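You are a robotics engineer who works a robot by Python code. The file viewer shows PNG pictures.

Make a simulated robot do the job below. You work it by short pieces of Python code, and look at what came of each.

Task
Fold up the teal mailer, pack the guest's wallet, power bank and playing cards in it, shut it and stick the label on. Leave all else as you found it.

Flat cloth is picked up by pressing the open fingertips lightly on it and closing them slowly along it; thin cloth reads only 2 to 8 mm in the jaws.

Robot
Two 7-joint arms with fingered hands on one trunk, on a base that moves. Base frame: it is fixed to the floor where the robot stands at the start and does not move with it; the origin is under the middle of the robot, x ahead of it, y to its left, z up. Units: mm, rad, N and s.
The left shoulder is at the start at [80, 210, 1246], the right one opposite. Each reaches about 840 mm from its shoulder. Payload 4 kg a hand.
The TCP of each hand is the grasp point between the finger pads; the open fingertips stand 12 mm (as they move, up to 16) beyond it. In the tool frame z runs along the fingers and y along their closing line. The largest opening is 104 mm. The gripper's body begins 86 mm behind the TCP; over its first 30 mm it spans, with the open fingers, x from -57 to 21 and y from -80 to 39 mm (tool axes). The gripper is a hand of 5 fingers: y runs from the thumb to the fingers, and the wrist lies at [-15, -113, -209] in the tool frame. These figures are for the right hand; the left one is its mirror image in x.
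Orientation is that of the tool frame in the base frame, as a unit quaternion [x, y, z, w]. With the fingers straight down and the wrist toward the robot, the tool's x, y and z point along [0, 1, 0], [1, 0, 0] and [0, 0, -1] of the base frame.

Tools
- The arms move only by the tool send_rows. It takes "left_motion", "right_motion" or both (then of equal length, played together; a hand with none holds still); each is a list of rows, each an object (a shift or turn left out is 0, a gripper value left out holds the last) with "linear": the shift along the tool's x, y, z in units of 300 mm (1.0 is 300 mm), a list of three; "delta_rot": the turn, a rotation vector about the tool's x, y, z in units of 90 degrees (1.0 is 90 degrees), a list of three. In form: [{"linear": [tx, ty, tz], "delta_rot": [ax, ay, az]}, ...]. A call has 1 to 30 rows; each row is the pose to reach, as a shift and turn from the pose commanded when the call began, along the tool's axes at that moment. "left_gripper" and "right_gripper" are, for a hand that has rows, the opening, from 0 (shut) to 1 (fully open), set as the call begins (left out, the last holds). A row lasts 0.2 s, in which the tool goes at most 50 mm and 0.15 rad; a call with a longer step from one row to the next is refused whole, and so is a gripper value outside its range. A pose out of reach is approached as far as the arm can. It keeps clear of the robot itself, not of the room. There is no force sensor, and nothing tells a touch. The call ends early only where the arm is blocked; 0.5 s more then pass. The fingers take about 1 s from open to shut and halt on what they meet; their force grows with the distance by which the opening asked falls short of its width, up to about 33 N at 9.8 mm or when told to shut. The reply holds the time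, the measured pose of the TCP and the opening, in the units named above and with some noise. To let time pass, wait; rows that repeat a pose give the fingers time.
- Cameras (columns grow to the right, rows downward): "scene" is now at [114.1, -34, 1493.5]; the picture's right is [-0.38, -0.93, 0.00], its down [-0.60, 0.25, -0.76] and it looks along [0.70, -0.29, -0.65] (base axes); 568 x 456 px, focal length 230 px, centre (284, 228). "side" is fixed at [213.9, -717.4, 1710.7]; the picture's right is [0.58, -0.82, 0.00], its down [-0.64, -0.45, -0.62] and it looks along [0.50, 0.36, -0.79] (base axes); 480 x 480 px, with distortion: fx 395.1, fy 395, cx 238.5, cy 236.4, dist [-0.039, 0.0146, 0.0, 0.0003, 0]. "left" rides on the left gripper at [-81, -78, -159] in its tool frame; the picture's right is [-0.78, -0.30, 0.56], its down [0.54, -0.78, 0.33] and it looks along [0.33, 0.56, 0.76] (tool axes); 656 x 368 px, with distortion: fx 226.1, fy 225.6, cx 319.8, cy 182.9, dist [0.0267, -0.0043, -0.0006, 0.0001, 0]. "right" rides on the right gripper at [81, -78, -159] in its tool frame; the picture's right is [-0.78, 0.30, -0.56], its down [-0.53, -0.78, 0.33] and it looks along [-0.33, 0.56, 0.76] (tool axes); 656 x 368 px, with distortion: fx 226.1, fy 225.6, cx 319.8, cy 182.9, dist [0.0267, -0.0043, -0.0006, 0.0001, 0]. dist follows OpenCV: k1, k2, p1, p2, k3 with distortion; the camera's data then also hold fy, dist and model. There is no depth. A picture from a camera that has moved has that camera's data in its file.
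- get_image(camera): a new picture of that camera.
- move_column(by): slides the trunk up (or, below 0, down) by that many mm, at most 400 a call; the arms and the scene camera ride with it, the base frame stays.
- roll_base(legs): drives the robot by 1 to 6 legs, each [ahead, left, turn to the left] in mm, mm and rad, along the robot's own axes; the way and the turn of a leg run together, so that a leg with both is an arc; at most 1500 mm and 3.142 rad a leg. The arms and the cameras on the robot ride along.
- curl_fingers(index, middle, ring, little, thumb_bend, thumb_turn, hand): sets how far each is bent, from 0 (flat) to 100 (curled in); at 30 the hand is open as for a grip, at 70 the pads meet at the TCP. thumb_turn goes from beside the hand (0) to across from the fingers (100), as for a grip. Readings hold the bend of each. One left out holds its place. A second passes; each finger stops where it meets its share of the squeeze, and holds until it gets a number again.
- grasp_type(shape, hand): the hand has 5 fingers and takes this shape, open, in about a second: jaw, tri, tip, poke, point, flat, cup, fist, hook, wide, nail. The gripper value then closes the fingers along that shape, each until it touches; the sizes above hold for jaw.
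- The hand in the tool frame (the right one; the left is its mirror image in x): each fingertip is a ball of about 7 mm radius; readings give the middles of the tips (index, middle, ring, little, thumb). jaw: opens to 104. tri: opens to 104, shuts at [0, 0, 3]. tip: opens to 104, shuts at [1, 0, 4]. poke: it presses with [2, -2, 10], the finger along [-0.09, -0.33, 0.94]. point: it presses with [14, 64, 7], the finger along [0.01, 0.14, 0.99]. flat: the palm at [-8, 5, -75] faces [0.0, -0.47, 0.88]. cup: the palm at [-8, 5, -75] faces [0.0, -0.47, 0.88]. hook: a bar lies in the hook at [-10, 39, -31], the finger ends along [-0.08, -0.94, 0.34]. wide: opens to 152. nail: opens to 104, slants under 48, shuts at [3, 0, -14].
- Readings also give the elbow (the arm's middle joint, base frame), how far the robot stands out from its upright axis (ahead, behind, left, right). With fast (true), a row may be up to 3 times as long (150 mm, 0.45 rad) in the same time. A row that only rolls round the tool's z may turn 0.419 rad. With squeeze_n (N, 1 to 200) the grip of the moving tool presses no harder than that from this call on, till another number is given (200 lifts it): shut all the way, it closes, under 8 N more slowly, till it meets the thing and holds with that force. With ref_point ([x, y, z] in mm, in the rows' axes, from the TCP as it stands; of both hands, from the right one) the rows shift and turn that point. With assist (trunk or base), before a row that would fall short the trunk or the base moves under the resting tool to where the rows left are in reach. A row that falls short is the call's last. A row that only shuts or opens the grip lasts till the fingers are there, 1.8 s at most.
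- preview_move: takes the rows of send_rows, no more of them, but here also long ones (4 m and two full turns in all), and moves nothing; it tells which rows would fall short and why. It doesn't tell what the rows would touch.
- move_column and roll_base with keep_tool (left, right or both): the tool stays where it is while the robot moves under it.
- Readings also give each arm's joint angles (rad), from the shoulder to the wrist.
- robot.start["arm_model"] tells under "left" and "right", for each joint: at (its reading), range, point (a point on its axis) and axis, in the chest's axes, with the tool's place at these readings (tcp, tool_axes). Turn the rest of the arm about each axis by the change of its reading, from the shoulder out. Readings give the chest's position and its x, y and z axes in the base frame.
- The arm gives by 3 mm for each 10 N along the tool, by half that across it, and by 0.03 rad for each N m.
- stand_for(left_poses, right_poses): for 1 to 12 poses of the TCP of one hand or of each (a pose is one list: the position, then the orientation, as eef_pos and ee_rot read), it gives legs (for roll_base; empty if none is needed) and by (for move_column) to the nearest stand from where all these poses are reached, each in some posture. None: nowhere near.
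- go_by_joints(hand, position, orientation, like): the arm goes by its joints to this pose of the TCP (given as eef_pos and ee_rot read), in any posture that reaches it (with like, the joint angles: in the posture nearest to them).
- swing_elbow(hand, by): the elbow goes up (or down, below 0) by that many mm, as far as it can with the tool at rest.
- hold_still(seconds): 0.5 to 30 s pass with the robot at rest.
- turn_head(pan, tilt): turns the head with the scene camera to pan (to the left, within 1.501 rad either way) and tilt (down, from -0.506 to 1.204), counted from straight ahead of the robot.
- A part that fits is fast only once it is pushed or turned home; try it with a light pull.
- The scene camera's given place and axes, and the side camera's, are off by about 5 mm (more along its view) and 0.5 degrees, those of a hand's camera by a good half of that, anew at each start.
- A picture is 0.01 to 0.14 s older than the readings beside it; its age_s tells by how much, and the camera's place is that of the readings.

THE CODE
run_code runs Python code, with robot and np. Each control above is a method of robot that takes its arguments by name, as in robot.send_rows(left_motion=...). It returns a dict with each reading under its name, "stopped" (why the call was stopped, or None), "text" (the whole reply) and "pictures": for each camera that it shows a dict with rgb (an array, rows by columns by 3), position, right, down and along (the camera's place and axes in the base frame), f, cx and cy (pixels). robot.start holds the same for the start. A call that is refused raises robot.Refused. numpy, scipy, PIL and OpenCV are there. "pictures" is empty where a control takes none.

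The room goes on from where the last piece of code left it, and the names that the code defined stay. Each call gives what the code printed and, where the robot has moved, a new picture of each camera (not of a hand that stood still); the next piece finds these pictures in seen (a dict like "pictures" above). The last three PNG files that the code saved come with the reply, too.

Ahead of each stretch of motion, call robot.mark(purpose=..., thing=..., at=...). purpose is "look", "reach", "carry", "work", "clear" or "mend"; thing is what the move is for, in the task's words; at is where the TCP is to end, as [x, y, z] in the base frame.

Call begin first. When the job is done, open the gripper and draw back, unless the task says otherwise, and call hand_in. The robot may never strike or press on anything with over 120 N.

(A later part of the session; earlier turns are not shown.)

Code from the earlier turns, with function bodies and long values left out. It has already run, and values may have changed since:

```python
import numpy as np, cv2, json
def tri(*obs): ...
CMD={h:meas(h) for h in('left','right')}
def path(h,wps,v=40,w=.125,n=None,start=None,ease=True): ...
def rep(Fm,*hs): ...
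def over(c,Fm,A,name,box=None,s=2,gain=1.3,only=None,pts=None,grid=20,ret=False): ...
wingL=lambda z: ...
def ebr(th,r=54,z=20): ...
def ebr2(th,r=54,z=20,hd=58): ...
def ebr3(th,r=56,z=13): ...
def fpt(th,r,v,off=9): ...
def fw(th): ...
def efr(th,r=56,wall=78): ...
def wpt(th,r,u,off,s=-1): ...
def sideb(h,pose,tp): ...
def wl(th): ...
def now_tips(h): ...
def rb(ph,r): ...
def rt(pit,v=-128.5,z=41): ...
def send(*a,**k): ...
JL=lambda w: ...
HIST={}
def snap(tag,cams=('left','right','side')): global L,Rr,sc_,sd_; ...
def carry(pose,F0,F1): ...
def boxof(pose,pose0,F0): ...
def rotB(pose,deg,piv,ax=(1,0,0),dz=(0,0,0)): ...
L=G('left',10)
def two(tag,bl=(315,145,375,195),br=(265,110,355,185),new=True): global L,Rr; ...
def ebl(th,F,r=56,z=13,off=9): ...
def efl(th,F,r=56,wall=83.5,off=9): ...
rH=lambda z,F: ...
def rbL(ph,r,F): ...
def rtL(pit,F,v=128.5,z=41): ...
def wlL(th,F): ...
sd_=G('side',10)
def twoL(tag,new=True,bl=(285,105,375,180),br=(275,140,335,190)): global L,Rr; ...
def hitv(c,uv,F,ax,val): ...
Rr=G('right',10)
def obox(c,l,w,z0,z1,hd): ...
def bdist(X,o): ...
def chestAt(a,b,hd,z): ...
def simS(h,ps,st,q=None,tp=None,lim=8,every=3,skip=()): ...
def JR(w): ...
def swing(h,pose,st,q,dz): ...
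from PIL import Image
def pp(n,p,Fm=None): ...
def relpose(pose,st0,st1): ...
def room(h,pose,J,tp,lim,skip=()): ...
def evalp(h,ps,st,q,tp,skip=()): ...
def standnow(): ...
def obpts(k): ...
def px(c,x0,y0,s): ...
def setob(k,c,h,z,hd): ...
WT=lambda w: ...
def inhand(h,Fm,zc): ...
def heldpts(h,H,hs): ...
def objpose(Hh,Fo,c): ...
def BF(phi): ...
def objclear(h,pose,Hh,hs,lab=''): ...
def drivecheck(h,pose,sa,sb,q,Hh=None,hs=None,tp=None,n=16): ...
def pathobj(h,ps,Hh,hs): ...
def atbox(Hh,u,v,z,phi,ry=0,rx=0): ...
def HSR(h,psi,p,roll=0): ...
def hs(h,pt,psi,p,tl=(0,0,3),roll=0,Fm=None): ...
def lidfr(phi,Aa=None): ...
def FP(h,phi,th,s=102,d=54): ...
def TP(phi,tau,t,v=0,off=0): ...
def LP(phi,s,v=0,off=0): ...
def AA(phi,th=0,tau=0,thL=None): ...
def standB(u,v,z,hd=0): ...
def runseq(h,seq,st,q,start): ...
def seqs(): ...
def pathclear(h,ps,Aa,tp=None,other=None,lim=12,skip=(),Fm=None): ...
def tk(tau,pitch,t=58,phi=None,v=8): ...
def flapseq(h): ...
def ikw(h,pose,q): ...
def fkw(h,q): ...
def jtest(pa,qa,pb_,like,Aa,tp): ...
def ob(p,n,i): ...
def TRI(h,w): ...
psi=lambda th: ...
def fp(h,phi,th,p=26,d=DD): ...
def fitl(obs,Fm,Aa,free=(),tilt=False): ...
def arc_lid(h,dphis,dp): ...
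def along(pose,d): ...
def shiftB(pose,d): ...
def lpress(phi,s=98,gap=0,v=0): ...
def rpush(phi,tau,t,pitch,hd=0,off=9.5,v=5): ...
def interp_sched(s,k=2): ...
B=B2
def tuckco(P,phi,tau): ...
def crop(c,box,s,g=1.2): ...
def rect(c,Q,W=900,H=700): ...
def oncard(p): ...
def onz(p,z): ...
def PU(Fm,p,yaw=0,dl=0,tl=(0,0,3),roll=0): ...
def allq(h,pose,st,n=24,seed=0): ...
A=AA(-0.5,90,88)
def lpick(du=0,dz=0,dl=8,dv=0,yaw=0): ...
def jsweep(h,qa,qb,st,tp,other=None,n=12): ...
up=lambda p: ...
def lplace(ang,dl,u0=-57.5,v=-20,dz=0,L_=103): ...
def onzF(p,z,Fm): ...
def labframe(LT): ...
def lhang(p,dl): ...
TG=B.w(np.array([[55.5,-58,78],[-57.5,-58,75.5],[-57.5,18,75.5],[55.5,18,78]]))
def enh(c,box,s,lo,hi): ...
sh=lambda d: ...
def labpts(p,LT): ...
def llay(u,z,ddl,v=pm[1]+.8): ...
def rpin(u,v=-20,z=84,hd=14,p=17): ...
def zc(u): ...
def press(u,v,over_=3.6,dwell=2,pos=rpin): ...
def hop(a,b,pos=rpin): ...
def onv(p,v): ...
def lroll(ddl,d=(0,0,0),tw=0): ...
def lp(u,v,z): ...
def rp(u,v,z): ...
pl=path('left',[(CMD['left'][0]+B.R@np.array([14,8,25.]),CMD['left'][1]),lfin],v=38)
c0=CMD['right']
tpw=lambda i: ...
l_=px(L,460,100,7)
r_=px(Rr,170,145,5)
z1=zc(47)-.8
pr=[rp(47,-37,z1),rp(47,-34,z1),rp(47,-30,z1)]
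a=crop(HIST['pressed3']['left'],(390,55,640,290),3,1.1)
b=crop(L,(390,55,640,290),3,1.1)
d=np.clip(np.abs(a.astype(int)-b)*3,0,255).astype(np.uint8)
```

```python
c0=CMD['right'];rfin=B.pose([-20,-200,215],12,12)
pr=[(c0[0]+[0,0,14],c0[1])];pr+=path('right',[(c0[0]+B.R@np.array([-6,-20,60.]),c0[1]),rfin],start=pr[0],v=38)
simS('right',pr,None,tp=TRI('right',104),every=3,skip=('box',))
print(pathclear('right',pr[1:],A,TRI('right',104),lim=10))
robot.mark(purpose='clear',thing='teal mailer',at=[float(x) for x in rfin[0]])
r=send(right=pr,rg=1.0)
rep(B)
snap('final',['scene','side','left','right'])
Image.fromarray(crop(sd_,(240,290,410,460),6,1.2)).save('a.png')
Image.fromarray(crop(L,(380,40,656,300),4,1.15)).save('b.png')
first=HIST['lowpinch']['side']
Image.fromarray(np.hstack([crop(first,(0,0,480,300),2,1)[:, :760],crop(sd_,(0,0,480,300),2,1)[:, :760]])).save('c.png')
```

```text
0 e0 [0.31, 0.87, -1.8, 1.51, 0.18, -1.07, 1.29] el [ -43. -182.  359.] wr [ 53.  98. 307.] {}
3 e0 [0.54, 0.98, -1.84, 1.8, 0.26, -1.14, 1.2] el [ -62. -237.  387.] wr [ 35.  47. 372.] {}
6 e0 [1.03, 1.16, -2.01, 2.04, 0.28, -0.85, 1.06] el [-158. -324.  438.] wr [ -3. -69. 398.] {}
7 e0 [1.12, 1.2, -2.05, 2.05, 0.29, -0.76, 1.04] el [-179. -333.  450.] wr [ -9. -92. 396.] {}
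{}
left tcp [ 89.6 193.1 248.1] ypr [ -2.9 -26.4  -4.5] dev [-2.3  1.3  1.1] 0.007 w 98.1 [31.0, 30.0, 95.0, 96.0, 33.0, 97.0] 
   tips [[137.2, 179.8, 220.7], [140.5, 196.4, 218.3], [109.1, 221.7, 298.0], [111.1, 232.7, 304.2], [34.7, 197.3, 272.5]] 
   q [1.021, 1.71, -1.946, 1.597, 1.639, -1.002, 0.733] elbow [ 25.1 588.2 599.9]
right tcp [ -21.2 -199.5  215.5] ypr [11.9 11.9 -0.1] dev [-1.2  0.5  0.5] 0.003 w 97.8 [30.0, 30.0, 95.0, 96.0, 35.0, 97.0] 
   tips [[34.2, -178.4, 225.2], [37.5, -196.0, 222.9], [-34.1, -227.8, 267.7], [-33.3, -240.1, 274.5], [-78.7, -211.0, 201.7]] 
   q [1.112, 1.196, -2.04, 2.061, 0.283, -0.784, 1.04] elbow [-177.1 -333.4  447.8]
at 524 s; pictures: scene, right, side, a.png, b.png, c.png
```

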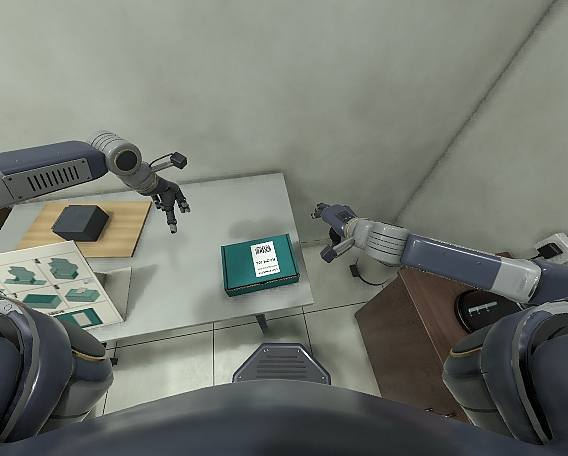

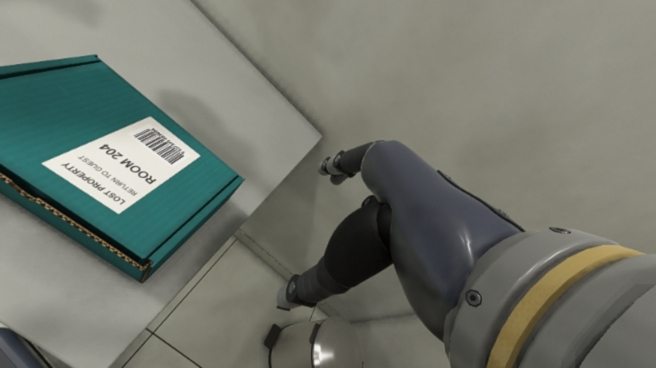

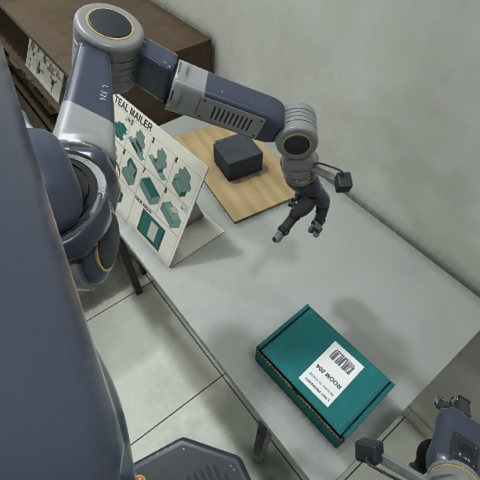

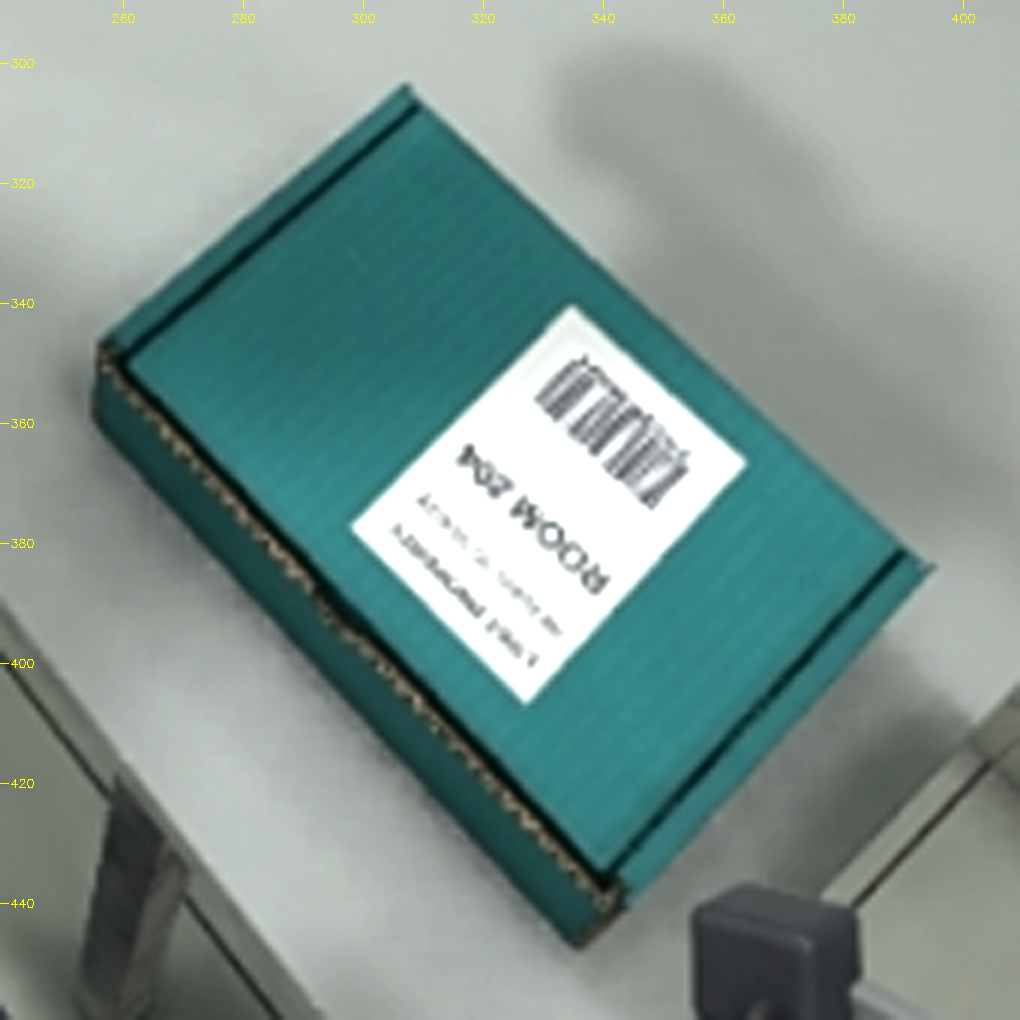

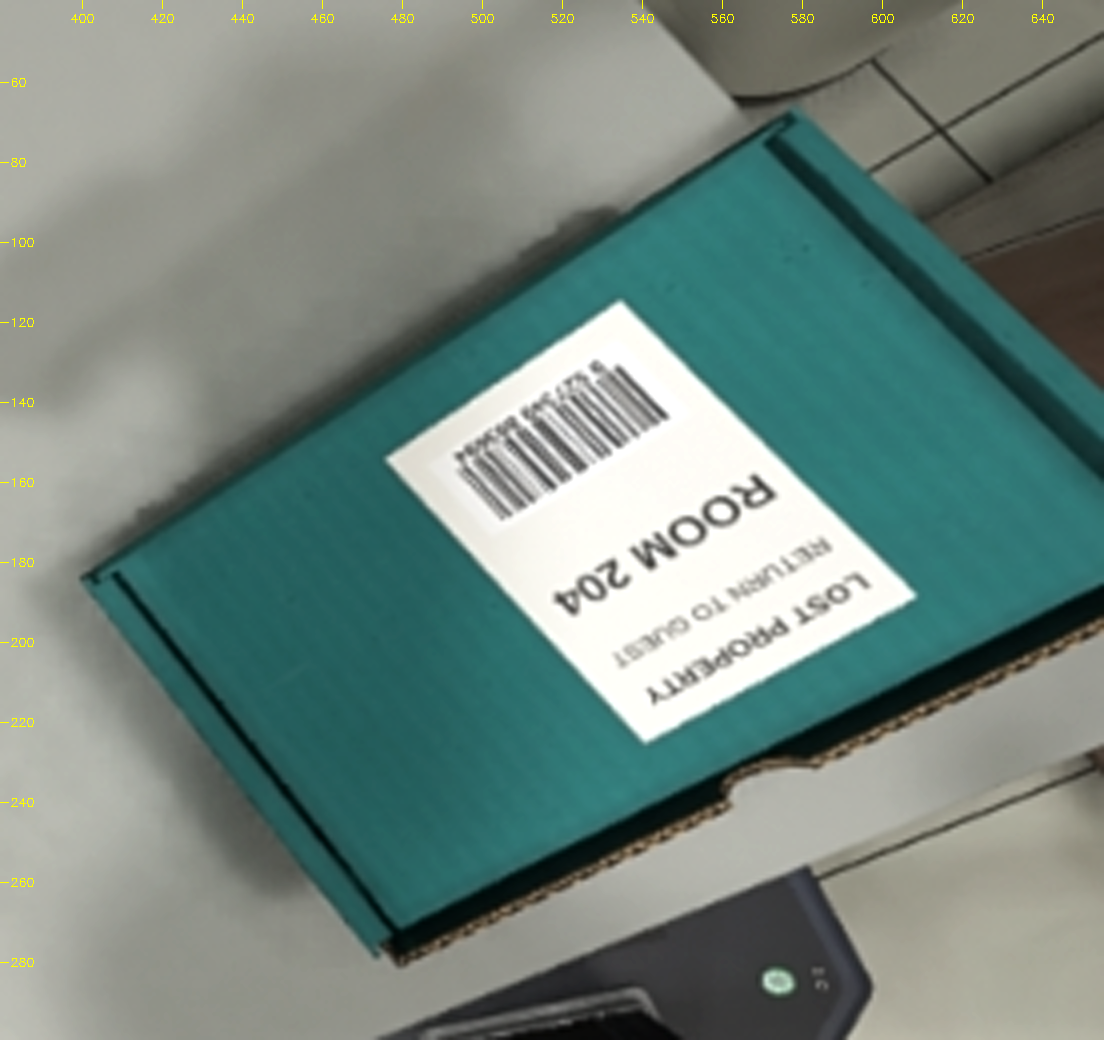

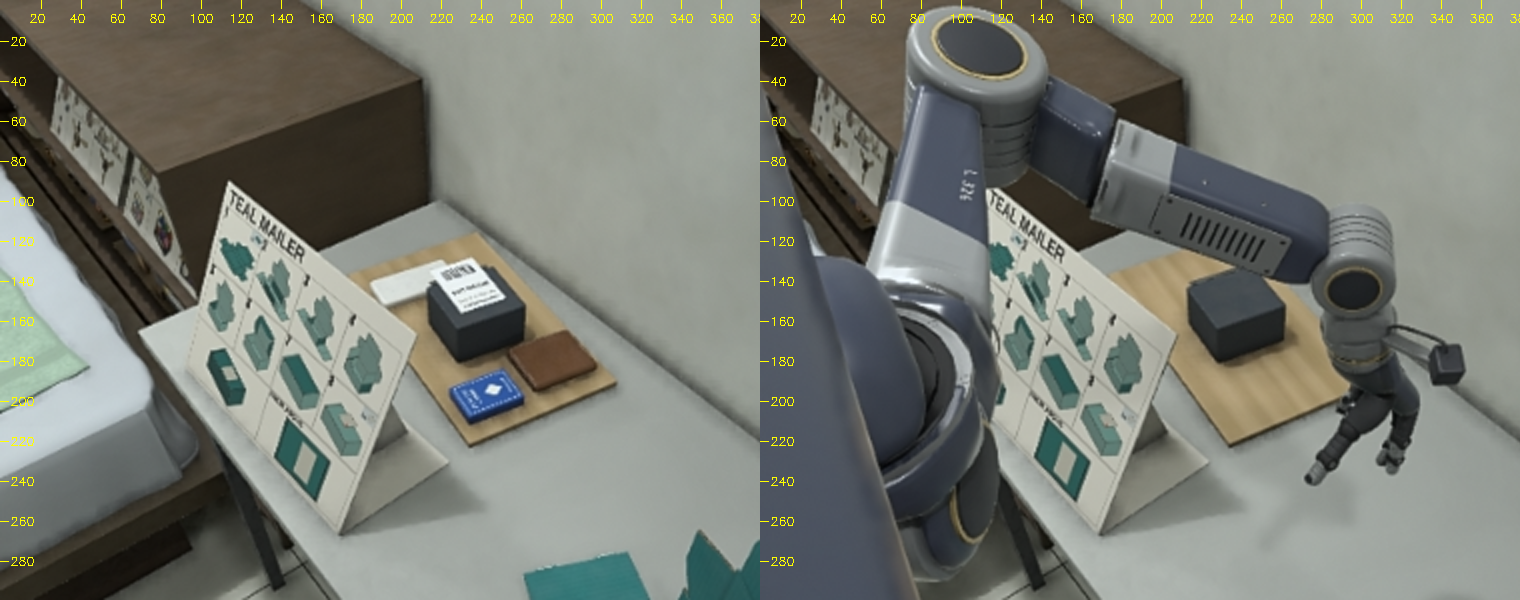

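Request:
hand_in()

```text
Handed in.
```

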